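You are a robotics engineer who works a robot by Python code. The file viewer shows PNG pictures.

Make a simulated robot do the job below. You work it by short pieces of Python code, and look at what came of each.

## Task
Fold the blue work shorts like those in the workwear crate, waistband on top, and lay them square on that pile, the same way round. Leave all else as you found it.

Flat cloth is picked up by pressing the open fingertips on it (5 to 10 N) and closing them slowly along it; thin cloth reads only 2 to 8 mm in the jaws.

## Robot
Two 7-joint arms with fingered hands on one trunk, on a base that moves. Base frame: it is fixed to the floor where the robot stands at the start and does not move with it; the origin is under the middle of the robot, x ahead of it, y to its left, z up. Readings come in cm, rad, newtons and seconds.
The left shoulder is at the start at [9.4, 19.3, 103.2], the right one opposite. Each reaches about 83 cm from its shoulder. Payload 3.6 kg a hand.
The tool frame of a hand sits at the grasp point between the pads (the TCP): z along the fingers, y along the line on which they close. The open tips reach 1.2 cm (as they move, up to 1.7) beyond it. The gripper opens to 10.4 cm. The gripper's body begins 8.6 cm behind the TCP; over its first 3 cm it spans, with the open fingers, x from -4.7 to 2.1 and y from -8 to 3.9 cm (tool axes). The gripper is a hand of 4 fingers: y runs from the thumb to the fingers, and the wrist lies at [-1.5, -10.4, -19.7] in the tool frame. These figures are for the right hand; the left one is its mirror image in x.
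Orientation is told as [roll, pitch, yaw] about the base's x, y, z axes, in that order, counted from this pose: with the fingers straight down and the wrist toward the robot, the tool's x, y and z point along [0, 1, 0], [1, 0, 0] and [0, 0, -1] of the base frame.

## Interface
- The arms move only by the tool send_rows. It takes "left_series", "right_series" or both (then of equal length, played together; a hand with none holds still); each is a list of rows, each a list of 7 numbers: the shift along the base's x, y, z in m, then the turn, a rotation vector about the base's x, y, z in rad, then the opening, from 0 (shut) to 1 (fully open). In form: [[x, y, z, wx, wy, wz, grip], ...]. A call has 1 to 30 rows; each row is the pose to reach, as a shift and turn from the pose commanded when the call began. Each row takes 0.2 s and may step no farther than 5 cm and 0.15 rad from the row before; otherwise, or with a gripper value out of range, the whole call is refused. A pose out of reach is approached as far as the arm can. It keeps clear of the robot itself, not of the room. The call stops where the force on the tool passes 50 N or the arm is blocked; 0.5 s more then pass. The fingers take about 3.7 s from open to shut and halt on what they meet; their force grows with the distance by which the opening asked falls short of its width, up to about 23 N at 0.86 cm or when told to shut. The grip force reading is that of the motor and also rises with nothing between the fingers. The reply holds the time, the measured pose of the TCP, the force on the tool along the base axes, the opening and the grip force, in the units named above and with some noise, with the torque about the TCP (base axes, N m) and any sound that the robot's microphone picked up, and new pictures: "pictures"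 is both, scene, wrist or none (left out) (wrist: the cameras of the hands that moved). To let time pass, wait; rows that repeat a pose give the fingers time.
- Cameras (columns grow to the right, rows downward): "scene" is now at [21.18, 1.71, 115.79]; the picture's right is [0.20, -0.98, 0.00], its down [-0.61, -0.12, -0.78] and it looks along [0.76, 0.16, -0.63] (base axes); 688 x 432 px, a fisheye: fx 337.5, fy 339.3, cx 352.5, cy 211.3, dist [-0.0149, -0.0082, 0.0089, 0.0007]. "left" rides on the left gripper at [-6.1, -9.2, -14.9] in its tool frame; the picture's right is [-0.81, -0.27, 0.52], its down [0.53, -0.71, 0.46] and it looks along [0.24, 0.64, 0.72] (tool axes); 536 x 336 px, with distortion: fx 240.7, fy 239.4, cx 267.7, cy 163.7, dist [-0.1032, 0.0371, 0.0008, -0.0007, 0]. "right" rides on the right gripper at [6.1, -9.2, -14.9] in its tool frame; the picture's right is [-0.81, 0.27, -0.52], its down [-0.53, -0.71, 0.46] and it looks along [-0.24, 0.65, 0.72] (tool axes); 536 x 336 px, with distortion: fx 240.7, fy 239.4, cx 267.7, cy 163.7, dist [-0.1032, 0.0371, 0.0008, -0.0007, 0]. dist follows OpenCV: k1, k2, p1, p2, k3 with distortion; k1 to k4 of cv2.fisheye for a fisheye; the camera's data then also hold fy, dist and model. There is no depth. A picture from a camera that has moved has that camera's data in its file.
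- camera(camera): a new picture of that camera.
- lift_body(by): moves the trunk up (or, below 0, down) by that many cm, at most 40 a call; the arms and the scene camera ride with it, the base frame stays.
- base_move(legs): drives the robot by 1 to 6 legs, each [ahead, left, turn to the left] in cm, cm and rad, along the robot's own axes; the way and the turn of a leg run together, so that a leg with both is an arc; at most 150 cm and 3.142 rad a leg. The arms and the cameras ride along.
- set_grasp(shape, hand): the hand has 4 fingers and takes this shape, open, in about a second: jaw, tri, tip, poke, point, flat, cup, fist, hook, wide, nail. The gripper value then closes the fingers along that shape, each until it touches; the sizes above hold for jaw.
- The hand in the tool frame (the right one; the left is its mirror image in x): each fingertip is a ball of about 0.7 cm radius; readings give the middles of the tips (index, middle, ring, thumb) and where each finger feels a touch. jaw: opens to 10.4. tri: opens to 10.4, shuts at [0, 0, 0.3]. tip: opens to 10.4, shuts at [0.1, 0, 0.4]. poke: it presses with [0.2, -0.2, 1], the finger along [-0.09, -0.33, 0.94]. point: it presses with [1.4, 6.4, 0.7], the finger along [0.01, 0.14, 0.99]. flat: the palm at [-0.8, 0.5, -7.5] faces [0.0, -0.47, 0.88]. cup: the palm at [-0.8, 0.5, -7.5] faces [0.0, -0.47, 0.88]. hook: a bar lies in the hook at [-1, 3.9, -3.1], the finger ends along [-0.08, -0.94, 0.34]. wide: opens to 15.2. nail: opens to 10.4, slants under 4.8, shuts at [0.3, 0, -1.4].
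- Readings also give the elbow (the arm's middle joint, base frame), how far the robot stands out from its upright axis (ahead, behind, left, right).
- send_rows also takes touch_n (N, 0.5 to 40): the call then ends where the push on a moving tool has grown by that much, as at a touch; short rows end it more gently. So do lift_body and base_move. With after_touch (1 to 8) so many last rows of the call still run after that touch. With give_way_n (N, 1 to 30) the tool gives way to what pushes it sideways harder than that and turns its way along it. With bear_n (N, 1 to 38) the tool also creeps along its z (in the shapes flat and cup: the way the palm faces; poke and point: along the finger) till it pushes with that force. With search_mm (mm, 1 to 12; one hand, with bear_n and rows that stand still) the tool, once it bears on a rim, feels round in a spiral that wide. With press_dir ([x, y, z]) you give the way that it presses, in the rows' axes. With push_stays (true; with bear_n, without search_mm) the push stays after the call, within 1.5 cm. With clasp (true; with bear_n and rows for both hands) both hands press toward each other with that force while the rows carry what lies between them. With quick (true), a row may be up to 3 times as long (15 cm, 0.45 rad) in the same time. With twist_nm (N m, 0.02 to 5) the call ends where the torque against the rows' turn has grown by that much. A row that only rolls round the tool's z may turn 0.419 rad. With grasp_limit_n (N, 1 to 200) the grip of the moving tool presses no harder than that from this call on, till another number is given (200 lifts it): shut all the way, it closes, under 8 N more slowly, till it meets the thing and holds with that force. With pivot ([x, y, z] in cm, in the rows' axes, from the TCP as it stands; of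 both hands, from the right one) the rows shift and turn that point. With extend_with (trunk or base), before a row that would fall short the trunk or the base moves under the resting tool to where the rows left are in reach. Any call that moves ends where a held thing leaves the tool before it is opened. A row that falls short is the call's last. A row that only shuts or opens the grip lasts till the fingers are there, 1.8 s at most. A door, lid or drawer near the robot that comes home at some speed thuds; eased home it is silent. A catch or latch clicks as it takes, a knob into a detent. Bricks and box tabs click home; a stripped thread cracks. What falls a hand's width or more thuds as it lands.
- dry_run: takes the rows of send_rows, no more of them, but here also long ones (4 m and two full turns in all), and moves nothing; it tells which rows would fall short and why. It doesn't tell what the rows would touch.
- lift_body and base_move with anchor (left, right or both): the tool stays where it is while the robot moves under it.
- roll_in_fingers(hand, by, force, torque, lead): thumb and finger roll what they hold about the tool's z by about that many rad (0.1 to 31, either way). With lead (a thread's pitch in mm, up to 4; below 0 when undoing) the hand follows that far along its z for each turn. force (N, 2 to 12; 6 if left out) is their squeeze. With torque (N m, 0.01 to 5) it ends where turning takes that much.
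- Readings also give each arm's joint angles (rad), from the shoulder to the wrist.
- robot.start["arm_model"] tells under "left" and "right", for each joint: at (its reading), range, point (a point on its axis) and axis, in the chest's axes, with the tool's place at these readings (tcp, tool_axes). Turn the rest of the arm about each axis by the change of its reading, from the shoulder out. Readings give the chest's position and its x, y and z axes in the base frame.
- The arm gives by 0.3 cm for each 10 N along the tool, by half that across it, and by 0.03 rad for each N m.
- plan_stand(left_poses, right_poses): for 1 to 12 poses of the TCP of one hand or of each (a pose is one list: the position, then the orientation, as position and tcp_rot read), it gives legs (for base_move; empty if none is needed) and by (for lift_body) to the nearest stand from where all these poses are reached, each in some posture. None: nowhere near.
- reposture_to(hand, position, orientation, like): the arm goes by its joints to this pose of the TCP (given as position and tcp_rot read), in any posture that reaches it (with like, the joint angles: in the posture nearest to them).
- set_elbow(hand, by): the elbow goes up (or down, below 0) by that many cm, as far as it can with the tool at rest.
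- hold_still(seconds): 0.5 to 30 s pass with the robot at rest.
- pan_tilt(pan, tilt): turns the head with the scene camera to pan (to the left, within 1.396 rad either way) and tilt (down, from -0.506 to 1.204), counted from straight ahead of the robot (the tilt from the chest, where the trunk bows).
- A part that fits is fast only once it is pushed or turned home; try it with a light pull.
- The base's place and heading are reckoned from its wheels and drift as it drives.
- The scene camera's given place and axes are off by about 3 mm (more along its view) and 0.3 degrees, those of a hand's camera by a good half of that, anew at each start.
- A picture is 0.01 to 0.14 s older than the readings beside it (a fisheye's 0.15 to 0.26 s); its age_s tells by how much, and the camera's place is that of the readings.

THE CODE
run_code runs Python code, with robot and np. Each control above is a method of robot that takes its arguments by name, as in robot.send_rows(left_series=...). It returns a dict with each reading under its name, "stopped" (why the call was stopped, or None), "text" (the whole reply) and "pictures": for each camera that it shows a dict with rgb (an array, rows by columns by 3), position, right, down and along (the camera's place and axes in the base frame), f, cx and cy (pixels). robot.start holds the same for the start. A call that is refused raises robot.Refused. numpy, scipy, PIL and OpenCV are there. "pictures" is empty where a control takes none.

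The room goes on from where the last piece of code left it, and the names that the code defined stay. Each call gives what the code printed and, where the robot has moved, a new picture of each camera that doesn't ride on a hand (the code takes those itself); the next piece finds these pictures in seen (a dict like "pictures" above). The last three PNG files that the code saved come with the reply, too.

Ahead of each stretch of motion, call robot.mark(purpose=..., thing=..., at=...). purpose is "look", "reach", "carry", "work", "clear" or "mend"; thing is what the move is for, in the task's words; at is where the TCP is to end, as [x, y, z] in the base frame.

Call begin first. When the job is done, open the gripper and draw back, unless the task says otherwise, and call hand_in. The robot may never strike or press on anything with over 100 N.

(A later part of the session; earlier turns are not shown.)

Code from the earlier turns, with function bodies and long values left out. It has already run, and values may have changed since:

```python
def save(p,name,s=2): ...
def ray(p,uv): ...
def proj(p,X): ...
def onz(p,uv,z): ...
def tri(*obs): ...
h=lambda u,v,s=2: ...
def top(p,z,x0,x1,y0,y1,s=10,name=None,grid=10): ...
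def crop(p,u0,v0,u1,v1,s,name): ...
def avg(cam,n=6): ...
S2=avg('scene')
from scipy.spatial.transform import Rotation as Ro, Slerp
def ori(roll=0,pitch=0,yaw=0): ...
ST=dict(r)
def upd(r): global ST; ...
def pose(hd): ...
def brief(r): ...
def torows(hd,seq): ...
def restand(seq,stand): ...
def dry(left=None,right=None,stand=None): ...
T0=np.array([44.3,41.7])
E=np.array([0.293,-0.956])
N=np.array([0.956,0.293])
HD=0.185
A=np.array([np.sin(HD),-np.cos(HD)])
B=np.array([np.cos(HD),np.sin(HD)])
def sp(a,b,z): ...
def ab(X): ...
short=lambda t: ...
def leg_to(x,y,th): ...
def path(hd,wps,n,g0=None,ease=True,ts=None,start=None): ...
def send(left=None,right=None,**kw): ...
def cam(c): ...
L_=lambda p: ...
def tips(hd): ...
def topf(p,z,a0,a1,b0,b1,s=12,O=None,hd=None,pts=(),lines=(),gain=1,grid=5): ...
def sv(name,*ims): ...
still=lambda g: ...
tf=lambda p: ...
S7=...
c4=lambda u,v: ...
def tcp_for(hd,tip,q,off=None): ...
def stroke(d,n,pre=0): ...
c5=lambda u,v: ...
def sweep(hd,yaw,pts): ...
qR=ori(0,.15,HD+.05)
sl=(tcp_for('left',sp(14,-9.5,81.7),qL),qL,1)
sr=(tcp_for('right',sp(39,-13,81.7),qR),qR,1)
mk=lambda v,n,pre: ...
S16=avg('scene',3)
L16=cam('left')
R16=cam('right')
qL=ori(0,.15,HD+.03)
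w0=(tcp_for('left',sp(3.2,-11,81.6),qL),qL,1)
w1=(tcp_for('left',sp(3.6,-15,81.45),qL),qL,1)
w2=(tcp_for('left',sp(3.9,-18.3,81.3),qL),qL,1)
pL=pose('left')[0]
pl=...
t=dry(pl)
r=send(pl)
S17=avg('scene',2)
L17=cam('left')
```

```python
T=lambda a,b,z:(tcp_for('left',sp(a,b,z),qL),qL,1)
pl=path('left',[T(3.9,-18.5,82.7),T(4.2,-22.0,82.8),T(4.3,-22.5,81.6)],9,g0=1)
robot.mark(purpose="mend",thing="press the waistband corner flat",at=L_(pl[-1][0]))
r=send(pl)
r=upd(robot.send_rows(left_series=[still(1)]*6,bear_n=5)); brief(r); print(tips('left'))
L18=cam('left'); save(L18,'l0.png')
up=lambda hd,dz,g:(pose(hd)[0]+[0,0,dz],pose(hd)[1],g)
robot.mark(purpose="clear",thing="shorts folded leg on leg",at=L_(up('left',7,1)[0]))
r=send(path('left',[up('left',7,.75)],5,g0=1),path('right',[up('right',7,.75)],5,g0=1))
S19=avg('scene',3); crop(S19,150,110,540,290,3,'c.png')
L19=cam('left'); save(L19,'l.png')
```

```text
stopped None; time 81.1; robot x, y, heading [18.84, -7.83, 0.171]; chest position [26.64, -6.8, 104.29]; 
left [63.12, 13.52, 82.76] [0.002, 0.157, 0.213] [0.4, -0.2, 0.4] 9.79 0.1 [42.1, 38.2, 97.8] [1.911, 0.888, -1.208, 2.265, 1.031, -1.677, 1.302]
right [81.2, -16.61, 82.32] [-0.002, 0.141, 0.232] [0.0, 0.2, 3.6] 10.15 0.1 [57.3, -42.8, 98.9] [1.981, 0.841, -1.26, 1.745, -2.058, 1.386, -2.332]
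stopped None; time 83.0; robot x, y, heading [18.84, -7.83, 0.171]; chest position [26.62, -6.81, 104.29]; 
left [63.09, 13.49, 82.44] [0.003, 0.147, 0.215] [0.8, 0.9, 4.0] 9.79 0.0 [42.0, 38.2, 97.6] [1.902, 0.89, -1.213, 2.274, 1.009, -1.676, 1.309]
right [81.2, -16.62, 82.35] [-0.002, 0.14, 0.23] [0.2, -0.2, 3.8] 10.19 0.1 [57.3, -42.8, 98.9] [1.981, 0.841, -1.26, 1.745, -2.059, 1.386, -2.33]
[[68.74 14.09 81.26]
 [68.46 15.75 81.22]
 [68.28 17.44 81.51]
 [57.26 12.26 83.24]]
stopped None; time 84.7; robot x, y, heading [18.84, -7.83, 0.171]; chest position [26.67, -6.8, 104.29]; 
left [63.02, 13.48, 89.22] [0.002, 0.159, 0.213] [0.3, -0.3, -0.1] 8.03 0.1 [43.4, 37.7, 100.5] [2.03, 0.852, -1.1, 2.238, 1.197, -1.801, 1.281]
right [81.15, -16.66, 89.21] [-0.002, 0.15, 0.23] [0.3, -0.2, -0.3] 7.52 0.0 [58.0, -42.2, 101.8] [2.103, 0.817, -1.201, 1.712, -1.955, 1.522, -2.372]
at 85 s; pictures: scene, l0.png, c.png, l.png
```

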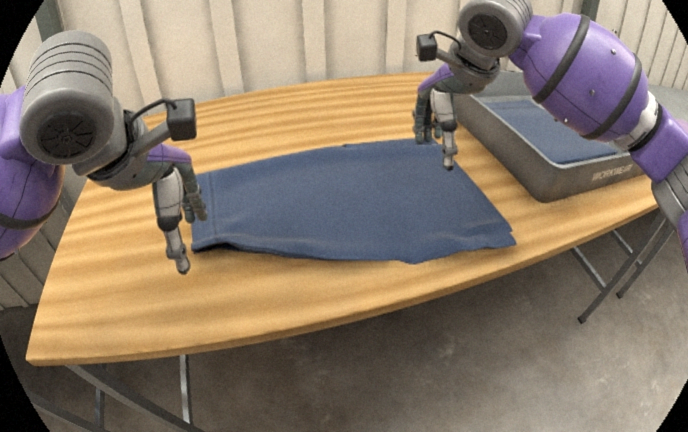

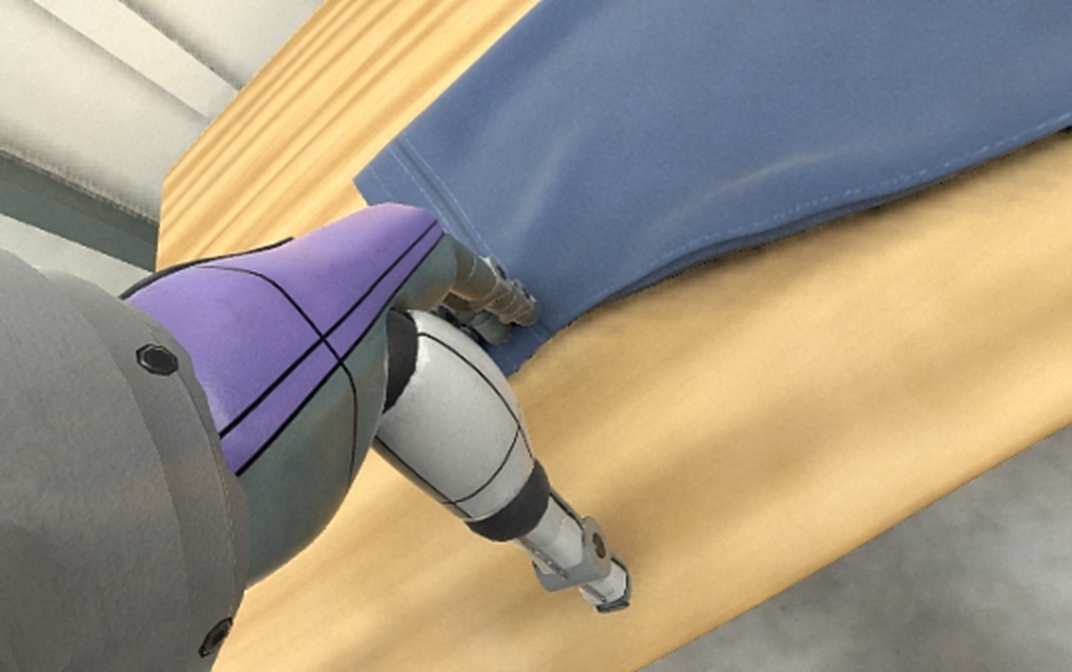

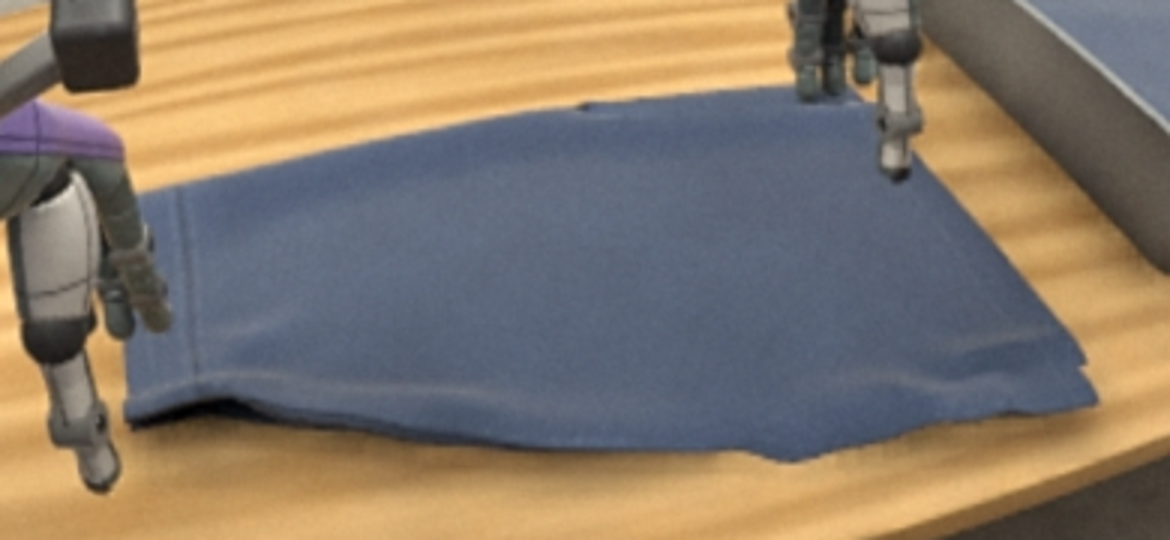

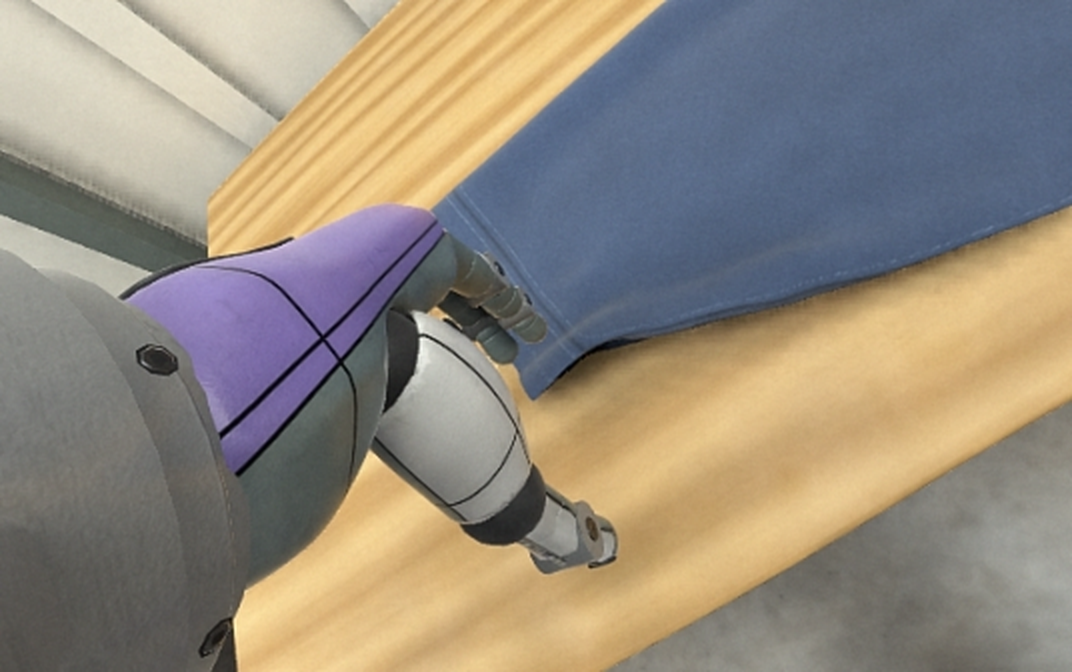

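```python
W2=sp(-1,-5.2,0)[:2]; H2=HD+.15
sv('a.png',topf(S19,81,-8,62,-36,8,16,O=W2,hd=H2,gain=1.4),)
sv('b.png',topf(L19,81,-8,30,-28,6,16,O=W2,hd=H2,gain=1.4),topf(L18,81,-8,30,-28,6,16,O=W2,hd=H2,gain=1.4))
crop(S7,430,60,670,210,6,'c.png')
```

```text
at 85 s; pictures: a.png, b.png, c.png
```

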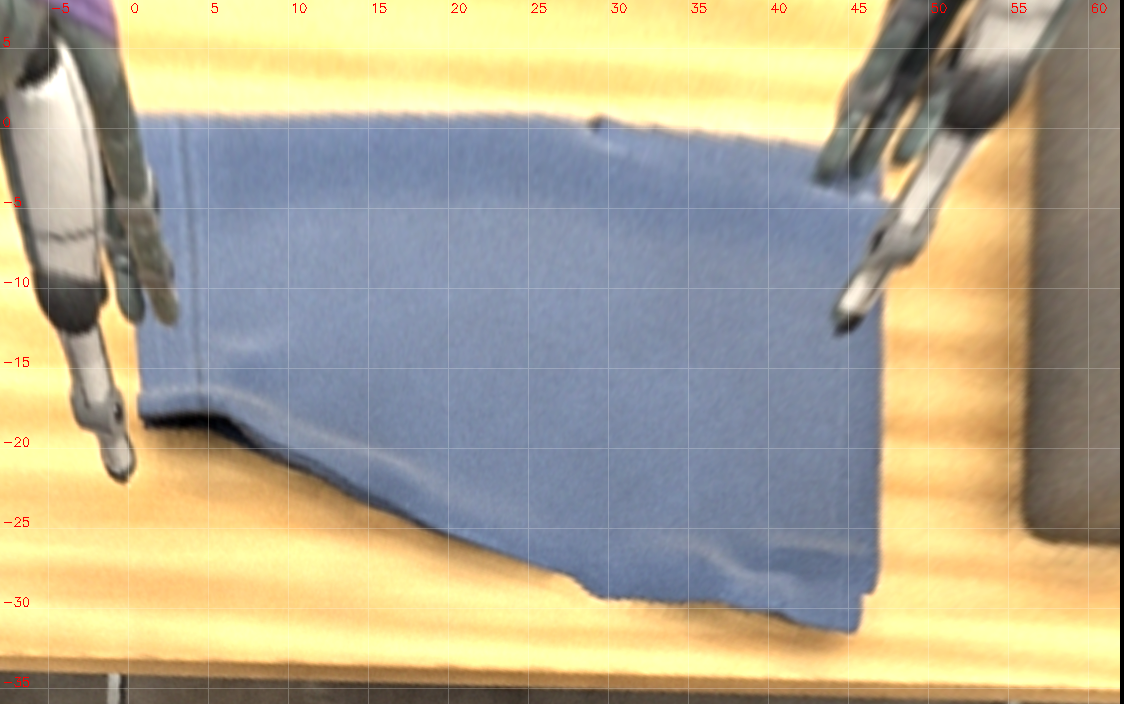

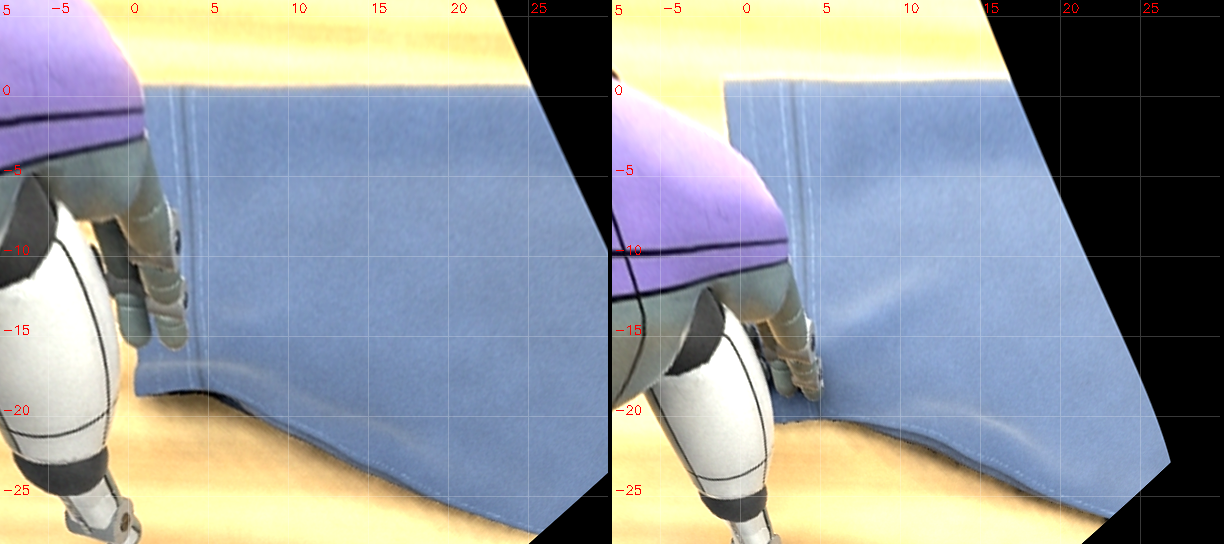

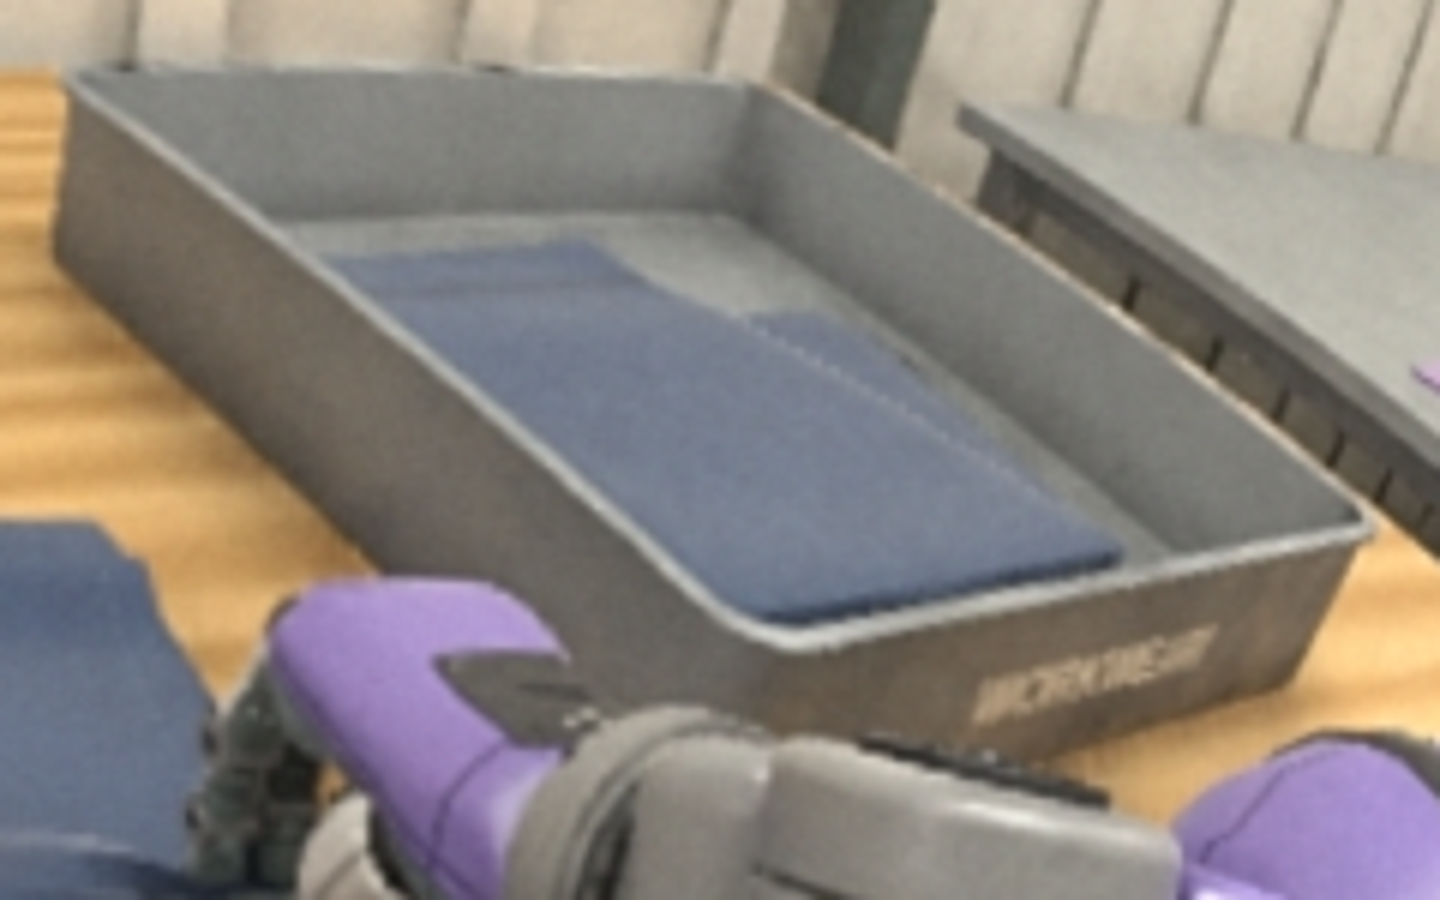

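```python
k2=lambda u,v:(260+(u+.5)/4-.5,50+(v+.5)/4-.5); k7=lambda u,v:(430+(u+.5)/6-.5,60+(v+.5)/6-.5)
uv_=lambda X:np.r_[(X[:2]-T0)@E,(X[:2]-T0)@N,X[2]]
for nm,a_,b_ in [('waist R',k2(548,246),k7(587,238)),('fold R',k2(1062,412),k7(1124,548)),('hem R',k2(757,253),k7(812,311)),('fold L',k2(735,655),k7(765,612)),('rim NL',k2(775,762),k7(785,640)),('rim NR',k2(1263,340),k7(1372,527)),('rim FL',k2(58,258),k7(66,78)),('rim FR',k2(665,62),k7(752,80))]:
    X,e=tri((S2,a_),(S7,b_)); print(nm,X,uv_(X),e)
for z in [83,83.5,84]:
    print(z,[uv_(onz(S2,k2(*p),z)[0])[:2] for p in [(275,355),(548,246),(1062,412),(735,655)]],uv_(onz(S2,k2(757,253),z-.7)[0])[:2])
A2=np.array([np.sin(H2),-np.cos(H2)]); B2=np.array([np.cos(H2),np.sin(H2)])
def s2(a,b,z): return np.r_[W2+a*A2+b*B2,z]
def ab2(X): X=np.atleast_2d(X)[:,:2]-W2; return np.c_[X@A2,X@B2]
x,y,th=ST['robot x, y, heading']; print('base',ab2([x,y]),uv_(np.array([x,y,0])))
def fold2(b,yaw,sg):
    o=lambda pt:ori(0,sg*pt,yaw)
    return [(s2(2,b,86),o(0),.4),(s2(2,b,81.6),o(0),.4),(s2(-4,b,85),o(0),0),(s2(7,b,97),o(0),0),(s2(20,b,102),o(-.1),0),(s2(32,b,95),o(-.25),0),(s2(41,b,84),o(-.35),0)]
for bl,br in [(-4,-14.5),(-14.5,-4)]:
  for st in [None,(20,-62,H2),(20,-56,H2),(14,-56,H2)]:
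    stand=None if st is None else (*s2(st[0],st[1],0)[:2],st[2])
    print(bl,br,st,short(dry(fold2(bl,H2-np.pi/2,-1),fold2(br,H2+np.pi/2,1),stand)))
```

```text
waist R [118.03 -51.55  83.55] [110.75  43.16  83.55] [array([-1.2, -0. ]), array([0.9, 0.2])]
fold R [ 94.73 -67.16  84.17] [118.84  16.31  84.17] [array([-0.6,  0.3]), array([ 0.5, -0.2])]
hem R [113.   -61.53  83.92] [118.82  35.43  83.92] [array([-1.7,  0.5]), array([ 1.3, -0.1])]
fold L [ 86.44 -42.46  84.87] [92.81 15.63 84.87] [array([ 4.6, -0.2]), array([-3.1, -0.7])]
rim NL [ 79.5  -38.15  88.5 ] [86.65 10.25 88.5 ] [array([ 4. , -0.3]), array([-2.6, -0.4])]
rim NR [ 90.76 -76.98  89.2 ] [127.07   9.65  89.2 ] [array([-0.3,  0.3]), array([ 0.3, -0.2])]
rim FL [118.37 -26.1   87.96] [86.52 50.95 87.96] [array([-1. , -0.6]), array([0.6, 0.6])]
rim FR [126.03 -63.44  90.28] [124.46  47.33  90.28] [array([-1.3,  0.3]), array([ 1., -0.])]
83 [array([93.56, 43.65]), array([111.81,  43.77]), array([121.23,  16.94]), array([94.12, 17.06])] [122.32  37.25]
83.5 [array([93.08, 42.96]), array([111.04,  43.07]), array([120.32,  16.66]), array([93.63, 16.79])] [121.41  36.67]
84 [array([92.6 , 42.27]), array([110.27,  42.38]), array([119.41,  16.38]), array([93.13, 16.51])] [120.5   36.09]
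base [[  8.65 -72.65]] [ 39.89 -38.85   0.  ]
-4 -14.5 None left hand would fall short: row 5, 6, 7 (row 5: the arm is stretched; short by 10.0 cm and 0.07 rad; no clear posture reaches the last pose from here; it does with the base 14.1 cm ahead and -14.1 to the left; with extend_with the robot looks for a place from which the rows are in reach) | right hand would fall short: row 1, 2, 3, 4, 5, 6, 7 (row 1: joint 7 at its end (1 is at the shoulder); short by 16.9 cm and 0.785 rad; the last pose is in reach with the trunk moved by -5.0 cm; with extend_with the robot looks for a place from which the rows are in reach)
-4 -14.5 (20, -62, 0.33499999999999996) left hand would fall short: row 7 (row 7: the arm would meet the other arm; short by 14.2 cm and 0.105 rad; no clear posture reaches the last pose from here; it does with the base 7.1 cm ahead and -7.1 to the left and the trunk moved by 15.0; with extend_with the robot looks for a place from which the rows are in reach) | right hand would fall short: row 1, 2, 3, 4, 5, 6, 7 (row 1: joint 7 at its end (1 is at the shoulder); short by 8.7 cm and 0.332 rad; another posture of the arm reaches the last pose; with extend_with the robot looks for a place from which the rows are in reach)
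-4 -14.5 (20, -56, 0.33499999999999996) left hand would fall short: row 6, 7 (row 6: the arm would meet the other arm; short by 4.1 cm and 0.052 rad; no clear posture reaches the last pose from here; it does with the base 10.0 cm ahead and 0.0 to the left; it does with the tool turned by [0.087, -0.489, -0.175] rad about the base axes; with extend_with the robot looks for a place from which the rows are in reach) | right hand would fall short: row 1, 2, 3, 4, 5, 6, 7 (row 1: joint 7 at its end (1 is at the shoulder); short by 3.0 cm and 0.105 rad; another posture of the arm reaches the last pose; with extend_with the robot looks for a place from which the rows are in reach)
-4 -14.5 (14, -56, 0.33499999999999996) left hand would fall short: row 6, 7 (row 6: the arm would meet the other arm; short by 1.2 cm and 0.017 rad; no clear posture reaches the last pose from here; it does with the base 7.1 cm ahead and -7.1 to the left; it does with the tool turned by [-0.314, -0.401, -0.122] rad about the base axes; with extend_with the robot looks for a place from which the rows are in reach) | right hand would fall short: row 1, 2, 3, 4, 5, 6, 7 (row 1: joint 7 at its end (1 is at the shoulder); short by 4.2 cm and 0.175 rad; another posture of the arm reaches the last pose; with extend_with the robot looks for a place from which the rows are in reach)
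-14.5 -4 None left hand would fall short: row 5, 6, 7 (row 5: the arm would meet the other arm; short by 2.9 cm and 0.017 rad; no clear posture reaches the last pose from here; it does with the base 14.1 cm ahead and -14.1 to the left; with extend_with the robot looks for a place from which the rows are in reach) | right hand would fall short: row 1, 2, 3, 4, 5, 6, 7 (row 1: joint 7 at its end (1 is at the shoulder); short by 21.3 cm and 0.942 rad; no clear posture reaches the last pose from here; it does with the base 20.0 cm ahead and 0.0 to the left; with extend_with the robot looks for a place from which the rows are in reach)
-14.5 -4 (20, -62, 0.33499999999999996) left hand would fall short: row 5, 6, 7 (row 5: the arm would meet the other arm; short by 1.5 cm and 0.017 rad; the last pose is in reach with the trunk moved by 5.0 cm; with extend_with the robot looks for a place from which the rows are in reach) | right hand would fall short: row 1, 2, 3, 4, 5, 6, 7 (row 1: joint 7 at its end (1 is at the shoulder); short by 15.1 cm and 0.611 rad; another posture of the arm reaches the last pose; with extend_with the robot looks for a place from which the rows are in reach)
-14.5 -4 (20, -56, 0.33499999999999996) left hand would fall short: row 5, 6, 7 (row 5: the arm would meet the other arm; short by 0.6 cm and 0.0 rad; another posture of the arm reaches the last pose; with extend_with the robot looks for a place from which the rows are in reach) | right hand would fall short: row 1, 2, 3, 4, 5, 6, 7 (row 1: joint 7 at its end (1 is at the shoulder); short by 11.7 cm and 0.471 rad; another posture of the arm reaches the last pose; with extend_with the robot looks for a place from which the rows are in reach)
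-14.5 -4 (14, -56, 0.33499999999999996) left hand would fall short: row 5, 6, 7 (row 5: the arm would meet the other arm; short by 2.2 cm and 0.017 rad; the last pose is in reach with the trunk moved by 10.0 cm; with extend_with the robot looks for a place from which the rows are in reach) | right hand would fall short: row 1, 2, 3, 4, 5, 6, 7 (row 1: joint 7 at its end (1 is at the shoulder); short by 11.3 cm and 0.541 rad; another posture of the arm reaches the last pose; with extend_with the robot looks for a place from which the rows are in reach)
at 85 s; pictures: scene
```

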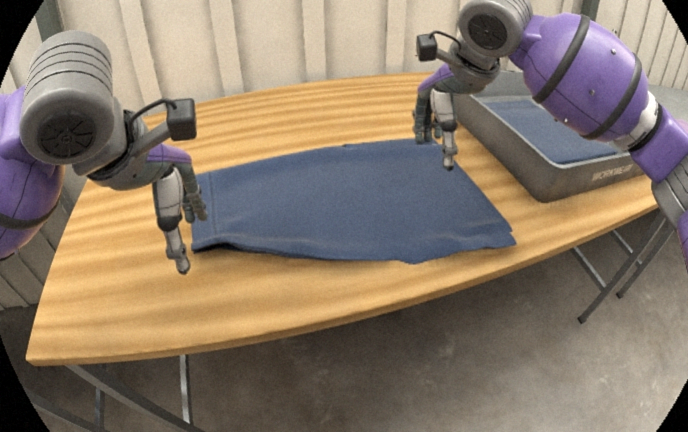

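```python
def oo(yaw,tilt=0): return Ro.from_rotvec(np.r_[B2,0]*tilt)*ori(0,0,yaw)   # tilt>0: fingers point to -a
print(oo(0,.3).apply([0,0,-1])[:2]@A2)
def fold2(b,yaw):
    return [(s2(2.3,b,86),oo(yaw),.4),(s2(2.3,b,81.6),oo(yaw),.4),(s2(-3,b,84),oo(yaw),0),(s2(6,b,94),oo(yaw),0),(s2(19,b,98.5),oo(yaw,.1),0),(s2(31,b,93),oo(yaw,.2),0),(s2(41,b,84),oo(yaw,.3),0)]
import re
def vshort(t): return ' | '.join(re.sub(r'\(1 is at the shoulder\)','',l)[:150] for l in t.split('\n') if 'fingertips' not in l)
for yl,yr in [(-1.0,.9),(-1.2,.9),(-1.2,1.1),(-.9,.7)]:
  for st in [(20,-62,H2),(20,-56,H2),(18,-58,H2+.15),(24,-58,H2+.15)]:
    stand=(*s2(st[0],st[1],0)[:2],st[2])
    print(yl,yr,st,vshort(dry(fold2(-15.3,H2+yl),fold2(-3.3,H2+yr),stand)))
print('pickup')
for st in [(20,-60,0),(10,-60,-.3),(0,-58,-.5),(5,-58,-.5),(-5,-56,-.6),(0,-56,-.7),(-8,-54,-.8)]:
    stand=(*s2(st[0],st[1],0)[:2],H2+st[2])
    f=lambda b,yw:[(s2(21.5,b,88),oo(H2+yw),.5),(s2(21.5,b,82),oo(H2+yw),.5),(s2(30,b,105),oo(H2+yw),0),(s2(35,b,120),oo(H2+yw),0)]
    print(st,vshort(dry(f(-4,-1.7),f(-23.5,-1.35),stand)))
```

```text
-0.29552020666133966
-1.0 0.9 (20, -62, 0.33499999999999996) left hand would fall short: row 7 (row 7: the arm would meet the other arm; short by 13.4 cm and 0.105 rad; another posture of the arm reaches the las | right hand would fall short: row 6, 7 (row 6: joint 7 at its end ; short by 8.6 cm and 0.07 rad; another posture of the arm reaches the last pose; wit
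-1.0 0.9 (20, -56, 0.33499999999999996) left hand would fall short: row 7 (row 7: the arm would meet the other arm; short by 3.5 cm and 0.017 rad; another posture of the arm reaches the last | right hand would fall short: row 6, 7 (row 6: joint 7 at its end ; short by 1.5 cm and 0.017 rad; another posture of the arm reaches the last pose; wi
-1.0 0.9 (18, -58, 0.485) left hand would fall short: row 7 (row 7: the arm would meet the other arm; short by 8.1 cm and 0.07 rad; the last pose is in reach with the trunk mov | right hand would fall short: row 6, 7 (row 6: joint 7 at its end ; short by 4.2 cm and 0.035 rad; another posture of the arm reaches the last pose; wi
-1.0 0.9 (24, -58, 0.485) left hand would fall short: row 7 (row 7: the arm would meet the other arm; short by 1.0 cm and 0.0 rad; another posture of the arm reaches the last p | right hand would fall short: row 7 (row 7: joint 7 at its end ; short by 11.1 cm and 0.105 rad; another posture of the arm reaches the last pose; with
-1.2 0.9 (20, -62, 0.33499999999999996) left hand would fall short: row 6, 7 (row 6: the arm would meet the other arm; short by 1.0 cm and 0.0 rad; another posture of the arm reaches the las | right hand would fall short: row 6, 7 (row 6: joint 7 at its end ; short by 8.6 cm and 0.07 rad; another posture of the arm reaches the last pose; wit
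-1.2 0.9 (20, -56, 0.33499999999999996) left hand would fall short: row 7 (row 7: the arm would meet the other arm; short by 6.2 cm and 0.052 rad; another posture of the arm reaches the last | right hand would fall short: row 6, 7 (row 6: joint 7 at its end ; short by 1.5 cm and 0.017 rad; another posture of the arm reaches the last pose; wi
-1.2 0.9 (18, -58, 0.485) left hand would fall short: row 7 (row 7: the arm would meet the other arm; short by 8.1 cm and 0.07 rad; the last pose is in reach with the trunk mov | right hand would fall short: row 6, 7 (row 6: joint 7 at its end ; short by 4.2 cm and 0.035 rad; another posture of the arm reaches the last pose; wi
-1.2 0.9 (24, -58, 0.485) left hand would fall short: row 7 (row 7: the arm would meet the other arm; short by 1.8 cm and 0.017 rad; another posture of the arm reaches the last | right hand would fall short: row 7 (row 7: joint 7 at its end ; short by 11.1 cm and 0.105 rad; another posture of the arm reaches the last pose; with
-1.2 1.1 (20, -62, 0.33499999999999996) left hand would fall short: row 5, 6, 7 (row 5: the arm would meet the other arm; short by 6.9 cm and 0.052 rad; another posture of the arm reaches th | right hand would fall short: row 1, 2, 3, 4, 5, 6, 7 (row 1: joint 7 at its end ; short by 1.8 cm and 0.052 rad; another posture of the arm reaches th
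-1.2 1.1 (20, -56, 0.33499999999999996) left hand would fall short: row 6, 7 (row 6: the arm would meet the other arm; short by 3.3 cm and 0.017 rad; another posture of the arm reaches the l | right hand would fall short: row 5, 6, 7 (row 5: joint 7 at its end ; short by 0.9 cm and 0.0 rad; another posture of the arm reaches the last pose; w
-1.2 1.1 (18, -58, 0.485) left hand would fall short: row 6, 7 (row 6: the arm would meet the other arm; short by 5.1 cm and 0.035 rad; the last pose is in reach with the trunk | right hand would fall short: row 5, 6, 7 (row 5: joint 7 at its end ; short by 2.6 cm and 0.017 rad; another posture of the arm reaches the last pose;
-1.2 1.1 (24, -58, 0.485) left hand would fall short: row 7 (row 7: the arm would meet the other arm; short by 11.8 cm and 0.087 rad; another posture of the arm reaches the las | right hand would fall short: row 6, 7 (row 6: joint 7 at its end ; short by 9.9 cm and 0.07 rad; another posture of the arm reaches the last pose; wit
-0.9 0.7 (20, -62, 0.33499999999999996) left hand would fall short: row 7 (row 7: the arm would meet the other arm; short by 2.5 cm and 0.017 rad; another posture of the arm reaches the last | right hand would fall short: row 7 (row 7: joint 7 at its end ; short by 8.8 cm and 0.07 rad; another posture of the arm reaches the last pose; with e
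-0.9 0.7 (20, -56, 0.33499999999999996) right hand would fall short: row 7 (row 7: joint 7 at its end ; short by 4.4 cm and 0.035 rad; another posture of the arm reaches the last pose; with 
-0.9 0.7 (18, -58, 0.485) left hand would fall short: row 7 (row 7: the arm would meet the robot's body; short by 2.3 cm and 0.017 rad; no clear posture reaches the last pose f | right hand would fall short: row 7 (row 7: joint 7 at its end ; short by 8.0 cm and 0.07 rad; another posture of the arm reaches the last pose; with e
-0.9 0.7 (24, -58, 0.485) right hand would fall short: row 7 (row 7: joint 7 at its end ; short by 2.4 cm and 0.017 rad; another posture of the arm reaches the last pose; with 
pickup
(20, -60, 0) left hand would fall short: row 4 (row 4: the arm is stretched; short by 9.6 cm and 0.0 rad; no clear posture reaches the last pose from here; it does | right hand would fall short: row 3, 4 (row 3: the arm would meet the robot's body; short by 6.1 cm and 0.0 rad; the last pose is in reach with the tru
(10, -60, -0.3) left hand would fall short: row 4 (row 4: the arm is stretched; short by 6.8 cm and 0.0 rad; the last pose is in reach with the trunk moved by 15.0 cm | right hand would fall short: row 3, 4 (row 3: the arm would meet the robot's body; short by 4.4 cm and 0.0 rad; the last pose is in reach with the tru
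(0, -58, -0.5) left hand would fall short: row 4 (row 4: the arm is stretched; short by 7.1 cm and 0.0 rad; the last pose is in reach with the trunk moved by 20.0 cm | right hand would fall short: row 4 (row 4: joint 1, 6 at its end ; short by 14.0 cm and 0.0 rad; the last pose is in reach with the trunk moved by 10.
(5, -58, -0.5) left hand would fall short: row 4 (row 4: the arm is stretched; short by 3.1 cm and 0.0 rad; the last pose is in reach with the trunk moved by 10.0 cm | right hand would fall short: row 3, 4 (row 3: the arm would meet the robot's body; short by 4.6 cm and 0.0 rad; the last pose is in reach with the tru
(-5, -56, -0.6) left hand would fall short: row 4 (row 4: the arm is stretched; short by 7.0 cm and 0.0 rad; the last pose is in reach with the trunk moved by 20.0 cm | right hand would fall short: row 4 (row 4: joint 1, 6 at its end ; short by 10.7 cm and 0.0 rad; the last pose is in reach with the trunk moved by 10.
(0, -56, -0.7) left hand would fall short: row 4 (row 4: the arm is stretched; short by 0.5 cm and 0.0 rad; the last pose is in reach with the trunk moved by 15.0 cm | right hand would fall short: row 3, 4 (row 3: the arm would meet the robot's body; short by 2.0 cm and 0.0 rad; the last pose is in reach with the tru
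(-8, -54, -0.8) left hand would fall short: row 4 (row 4: the arm is stretched; short by 3.3 cm and 0.0 rad; the last pose is in reach with the trunk moved by 10.0 cm | right hand would fall short: row 4 (row 4: joint 1, 6 at its end ; short by 2.8 cm and 0.0 rad; the last pose is in reach with the trunk moved by 5.0
at 85 s; pictures: scene
```

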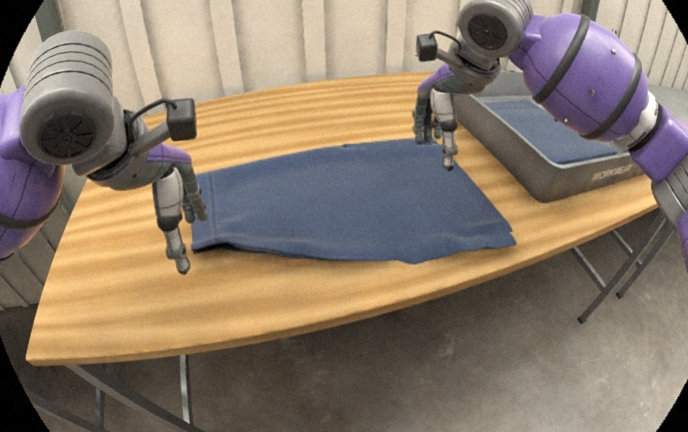

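```python
def fold2(b,yaw,tl,yend):
    return [(s2(3,b,88),oo(yaw),.4),(s2(3,b,81.6),oo(yaw),.4),(s2(-2,b,84),oo(yaw),0),(s2(6,b,93),oo(yaw),0),(s2(12,b,96.5),oo(yaw),0),(s2(19,b,98),oo(yaw,.3*tl),0),(s2(25,b,96),oo(.7*yaw+.3*yend,.45*tl),0),(s2(31,b,93),oo(.4*yaw+.6*yend,.6*tl),0),(s2(37,b,88),oo(yend,.8*tl),0),(s2(42.5,b,83.5),oo(yend,tl),0)]
for yl,yr,tl,tr,yle,yre in [(-1.1,.85,0,0,-1.1,.85),(-1.1,.85,0,0,-1.0,.7),(-1.1,.85,.25,.25,-1.0,.55),(-1.0,.8,.3,.3,-.9,.5),(-1.0,.8,.4,.4,-.8,.4)]:
  for st in [(20,-58,H2),(24,-58,H2),(24,-56,H2-.1),(26,-58,H2+.1)]:
    stand=(*s2(st[0],st[1],0)[:2],st[2])
    print(yl,yr,tl,tr,yle,yre,np.round(st,2),vshort(dry(fold2(-15.4,H2+yl,tl,H2+yle),fold2(-3.4,H2+yr,tr,H2+yre),stand)))
```

```text
-1.1 0.85 0 0 -1.1 0.85 [ 20.   -58.     0.34] right hand would fall short: row 9, 10 (row 9: joint 7 at its end ; short by 3.9 cm and 0.035 rad; another posture of the arm reaches the last pose; w
-1.1 0.85 0 0 -1.1 0.85 [ 24.   -58.     0.34] right hand would fall short: row 9, 10 (row 9: joint 7 at its end ; short by 0.4 cm and 0.0 rad; another posture of the arm reaches the last pose; wit
-1.1 0.85 0 0 -1.1 0.85 [ 24.   -56.     0.23] right hand would fall short: row 10 (row 10: joint 7 at its end ; short by 6.4 cm and 0.0 rad; another posture of the arm reaches the last pose; with 
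-1.1 0.85 0 0 -1.1 0.85 [ 26.   -58.     0.43] right hand would fall short: row 10 (row 10: joint 7 at its end ; short by 3.5 cm and 0.017 rad; another posture of the arm reaches the last pose; wit
-1.1 0.85 0 0 -1.0 0.7 [ 20.   -58.     0.34] right hand would fall short: row 10 (row 10: joint 7 at its end ; short by 2.9 cm and 0.0 rad; another posture of the arm reaches the last pose; with 
-1.1 0.85 0 0 -1.0 0.7 [ 24.   -58.     0.34] every row is in reach
-1.1 0.85 0 0 -1.0 0.7 [ 24.   -56.     0.23] every row is in reach
-1.1 0.85 0 0 -1.0 0.7 [ 26.   -58.     0.43] every row is in reach
-1.1 0.85 0.25 0.25 -1.0 0.55 [ 20.   -58.     0.34] every row is in reach
-1.1 0.85 0.25 0.25 -1.0 0.55 [ 24.   -58.     0.34] every row is in reach
-1.1 0.85 0.25 0.25 -1.0 0.55 [ 24.   -56.     0.23] every row is in reach
-1.1 0.85 0.25 0.25 -1.0 0.55 [ 26.   -58.     0.43] every row is in reach
-1.0 0.8 0.3 0.3 -0.9 0.5 [ 20.   -58.     0.34] every row is in reach
-1.0 0.8 0.3 0.3 -0.9 0.5 [ 24.   -58.     0.34] every row is in reach
-1.0 0.8 0.3 0.3 -0.9 0.5 [ 24.   -56.     0.23] every row is in reach
-1.0 0.8 0.3 0.3 -0.9 0.5 [ 26.   -58.     0.43] every row is in reach
-1.0 0.8 0.4 0.4 -0.8 0.4 [ 20.   -58.     0.34] every row is in reach
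-1.0 0.8 0.4 0.4 -0.8 0.4 [ 24.   -58.     0.34] every row is in reach
-1.0 0.8 0.4 0.4 -0.8 0.4 [ 24.   -56.     0.23] every row is in reach
-1.0 0.8 0.4 0.4 -0.8 0.4 [ 26.   -58.     0.43] every row is in reach
at 85 s; pictures: scene
```

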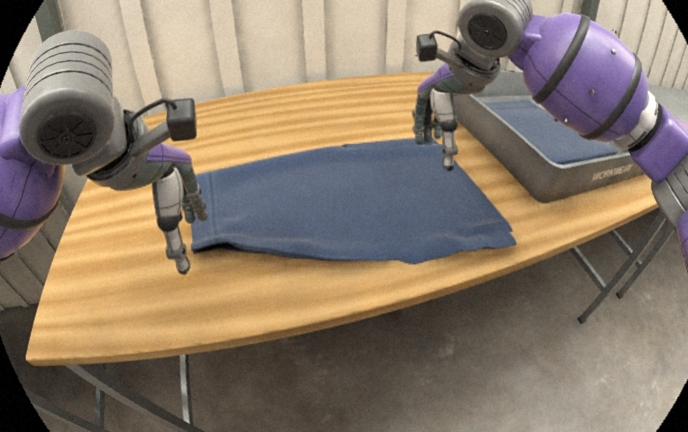

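```python
YL,YR=H2-1.1,H2+.85
hl=(s2(3.1,-16.4,86),oo(YL),.42); hr=(s2(3.0,-2.4,86),oo(YR),.42)
robot.mark(purpose="reach",thing="waistband corners of the shorts",at=L_(s2(3,-2.4,81.6)))
nb=s2(24,-58,0)
r=upd(robot.base_move(legs=[leg_to(nb[0],nb[1],H2)])); brief(r)
S20=avg('scene',3)
pl=path('left',[(s2(5,-15.5,89),oo(H2-.75),.5),hl],15,g0=.75,ts=[0,.65,1])
pr=path('right',[(s2(16,-1,91.5),oo(H2+.6),.5),hr],15,g0=.75,ts=[0,.65,1])
t=dry(pl,pr); print(vshort(t))
if t.startswith('every'):
    r=send(pl,pr)
    L21=cam('left'); R21=cam('right'); tp=np.r_[tips('left'),tips('right')]
    sv('b.png',topf(L21,81,-8,20,-26,8,20,O=W2,hd=H2,gain=1.4,pts=tp),topf(R21,81,-8,20,-26,8,20,O=W2,hd=H2,gain=1.4,pts=tp))
    sv('a.png',topf(S20,81,-8,62,-36,8,16,O=W2,hd=H2,gain=1.4,pts=tp))
    sv('lr.png',L21['rgb'],R21['rgb'])
```

```text
stopped None; time 86.8; robot x, y, heading [37.58, -17.6, 0.337]; chest position [45.25, -14.91, 104.29]; 
left [77.69, 11.18, 89.22] [0.002, 0.159, 0.381] [0.5, -0.1, -0.1] 7.92 0.1 [54.3, 31.8, 100.49] [2.03, 0.853, -1.1, 2.238, 1.197, -1.801, 1.281]
right [100.61, -15.5, 89.15] [-0.002, 0.15, 0.4] [0.0, 0.2, 0.3] 7.85 0.1 [82.0, -44.5, 101.8] [2.103, 0.817, -1.203, 1.712, -1.957, 1.52, -2.372]
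every row is in reach
stopped None; time 90.3; robot x, y, heading [37.62, -17.62, 0.337]; chest position [45.26, -14.92, 104.23]; 
left [70.13, 15.87, 86.03] [-0.003, 0.0, -0.764] [0.6, -0.1, 0.4] 4.36 0.0 [37.2, 34.91, 101.0] [1.702, 1.408, -0.929, 2.255, 1.789, -1.114, -0.307]
right [83.28, 20.68, 85.99] [0.002, 0.0, 1.187] [0.2, -0.1, -0.3] 4.39 0.0 [81.0, -18.2, 101.6] [2.142, -0.045, -1.396, 1.309, -1.993, 1.157, -2.608]
at 90 s; pictures: scene, b.png, a.png, lr.png
```

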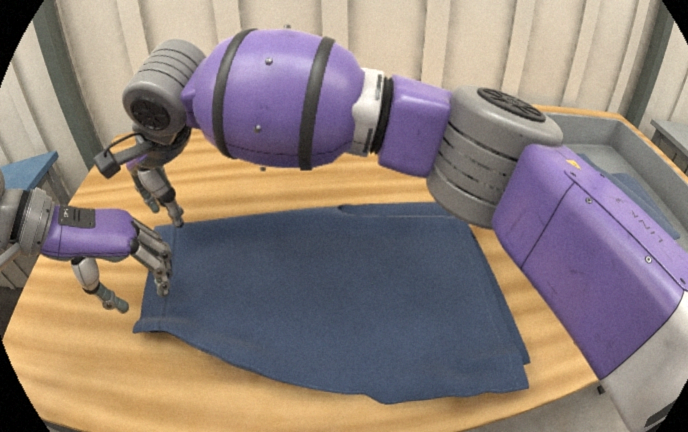

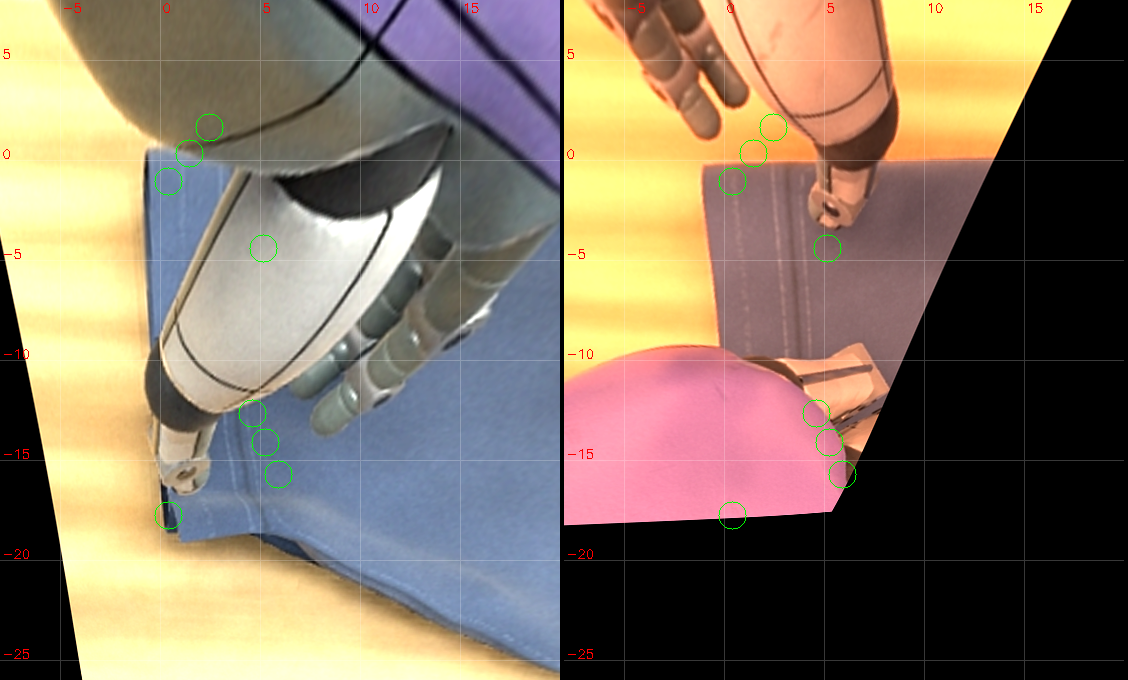

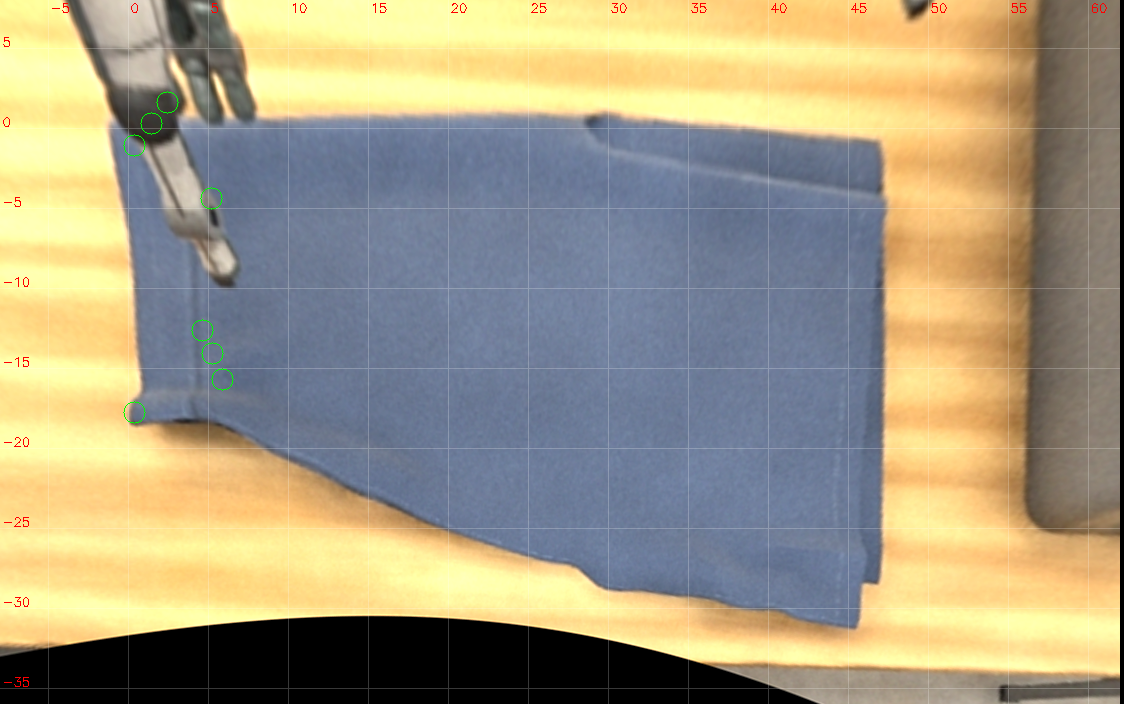

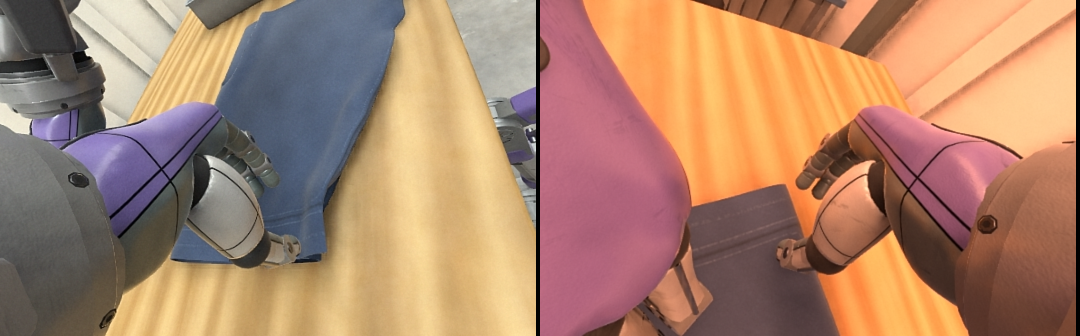

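```python
dl=(s2(3.4,-15.9,82.4),oo(YL),.42); dr=(s2(2.9,-2.6,82.4),oo(YR),.42)
r=send(path('left',[dl],4,g0=.42),path('right',[dr],4,g0=.42))
def closing(g0,shift,pre=7,n=11,post=3):
    f=[0]*pre+list(np.arange(1,n+1)/n)+[1]*post
    return [list(map(float,np.r_[np.array(shift)/100*k,0,0,0,0,g0*(1-k)])) for k in f]
r=upd(robot.send_rows(left_series=closing(.42,.5*B2),right_series=closing(.42,-.7*B2),bear_n=8)); brief(r)
print(r['left_fingertips'],r['right_fingertips'])
L22=cam('left'); R22=cam('right'); save(L22,'l.png'); save(R22,'r.png')
S22=avg('scene',2); sv('a.png',topf(S22,81,-10,62,-32,8,16,O=W2,hd=H2,gain=1.4,pts=np.r_[tips('left'),tips('right')]))
```

```text
stopped None; time 91.6; robot x, y, heading [37.62, -17.62, 0.337]; chest position [45.28, -14.91, 104.24]; 
left [70.74, 15.81, 82.34] [0.002, -0.004, -0.765] [0.7, 0.1, 0.3] 4.36 0.0 [37.3, 34.8, 100.2] [1.627, 1.398, -0.983, 2.246, 1.705, -1.021, -0.333]
right [83.15, 20.57, 82.43] [0.002, -0.002, 1.185] [-0.1, -0.2, 0.3] 4.39 0.1 [81.2, -18.7, 102.0] [2.168, -0.03, -1.553, 1.326, -1.958, 1.025, -2.538]
stopped None; time 97.0; robot x, y, heading [37.62, -17.62, 0.337]; chest position [45.21, -15.0, 104.25]; 
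left [71.28, 15.89, 81.49] [0.007, -0.01, -0.764] [3.2, -1.0, 8.6] 0.97 23.1 [37.6, 34.8, 99.7] [1.606, 1.384, -0.991, 2.229, 1.684, -0.998, -0.347]
right [82.36, 20.32, 81.49] [0.003, -0.005, 1.187] [-0.8, -0.6, 8.8] 0.54 23.7 [81.3, -18.9, 101.4] [2.152, -0.021, -1.567, 1.361, -1.99, 1.016, -2.499]
[[-0.6, 1.23, 0.4], [1.09, 1.14, 0.32], [2.75, 0.76, 0.16], [0.01, -0.35, 0.01]] [[0.59, 0.87, 0.41], [-1.08, 0.95, 0.28], [-2.86, 0.67, 0.09], [0.06, -0.75, 0.26]]
at 97 s; pictures: scene, l.png, r.png, a.png
```

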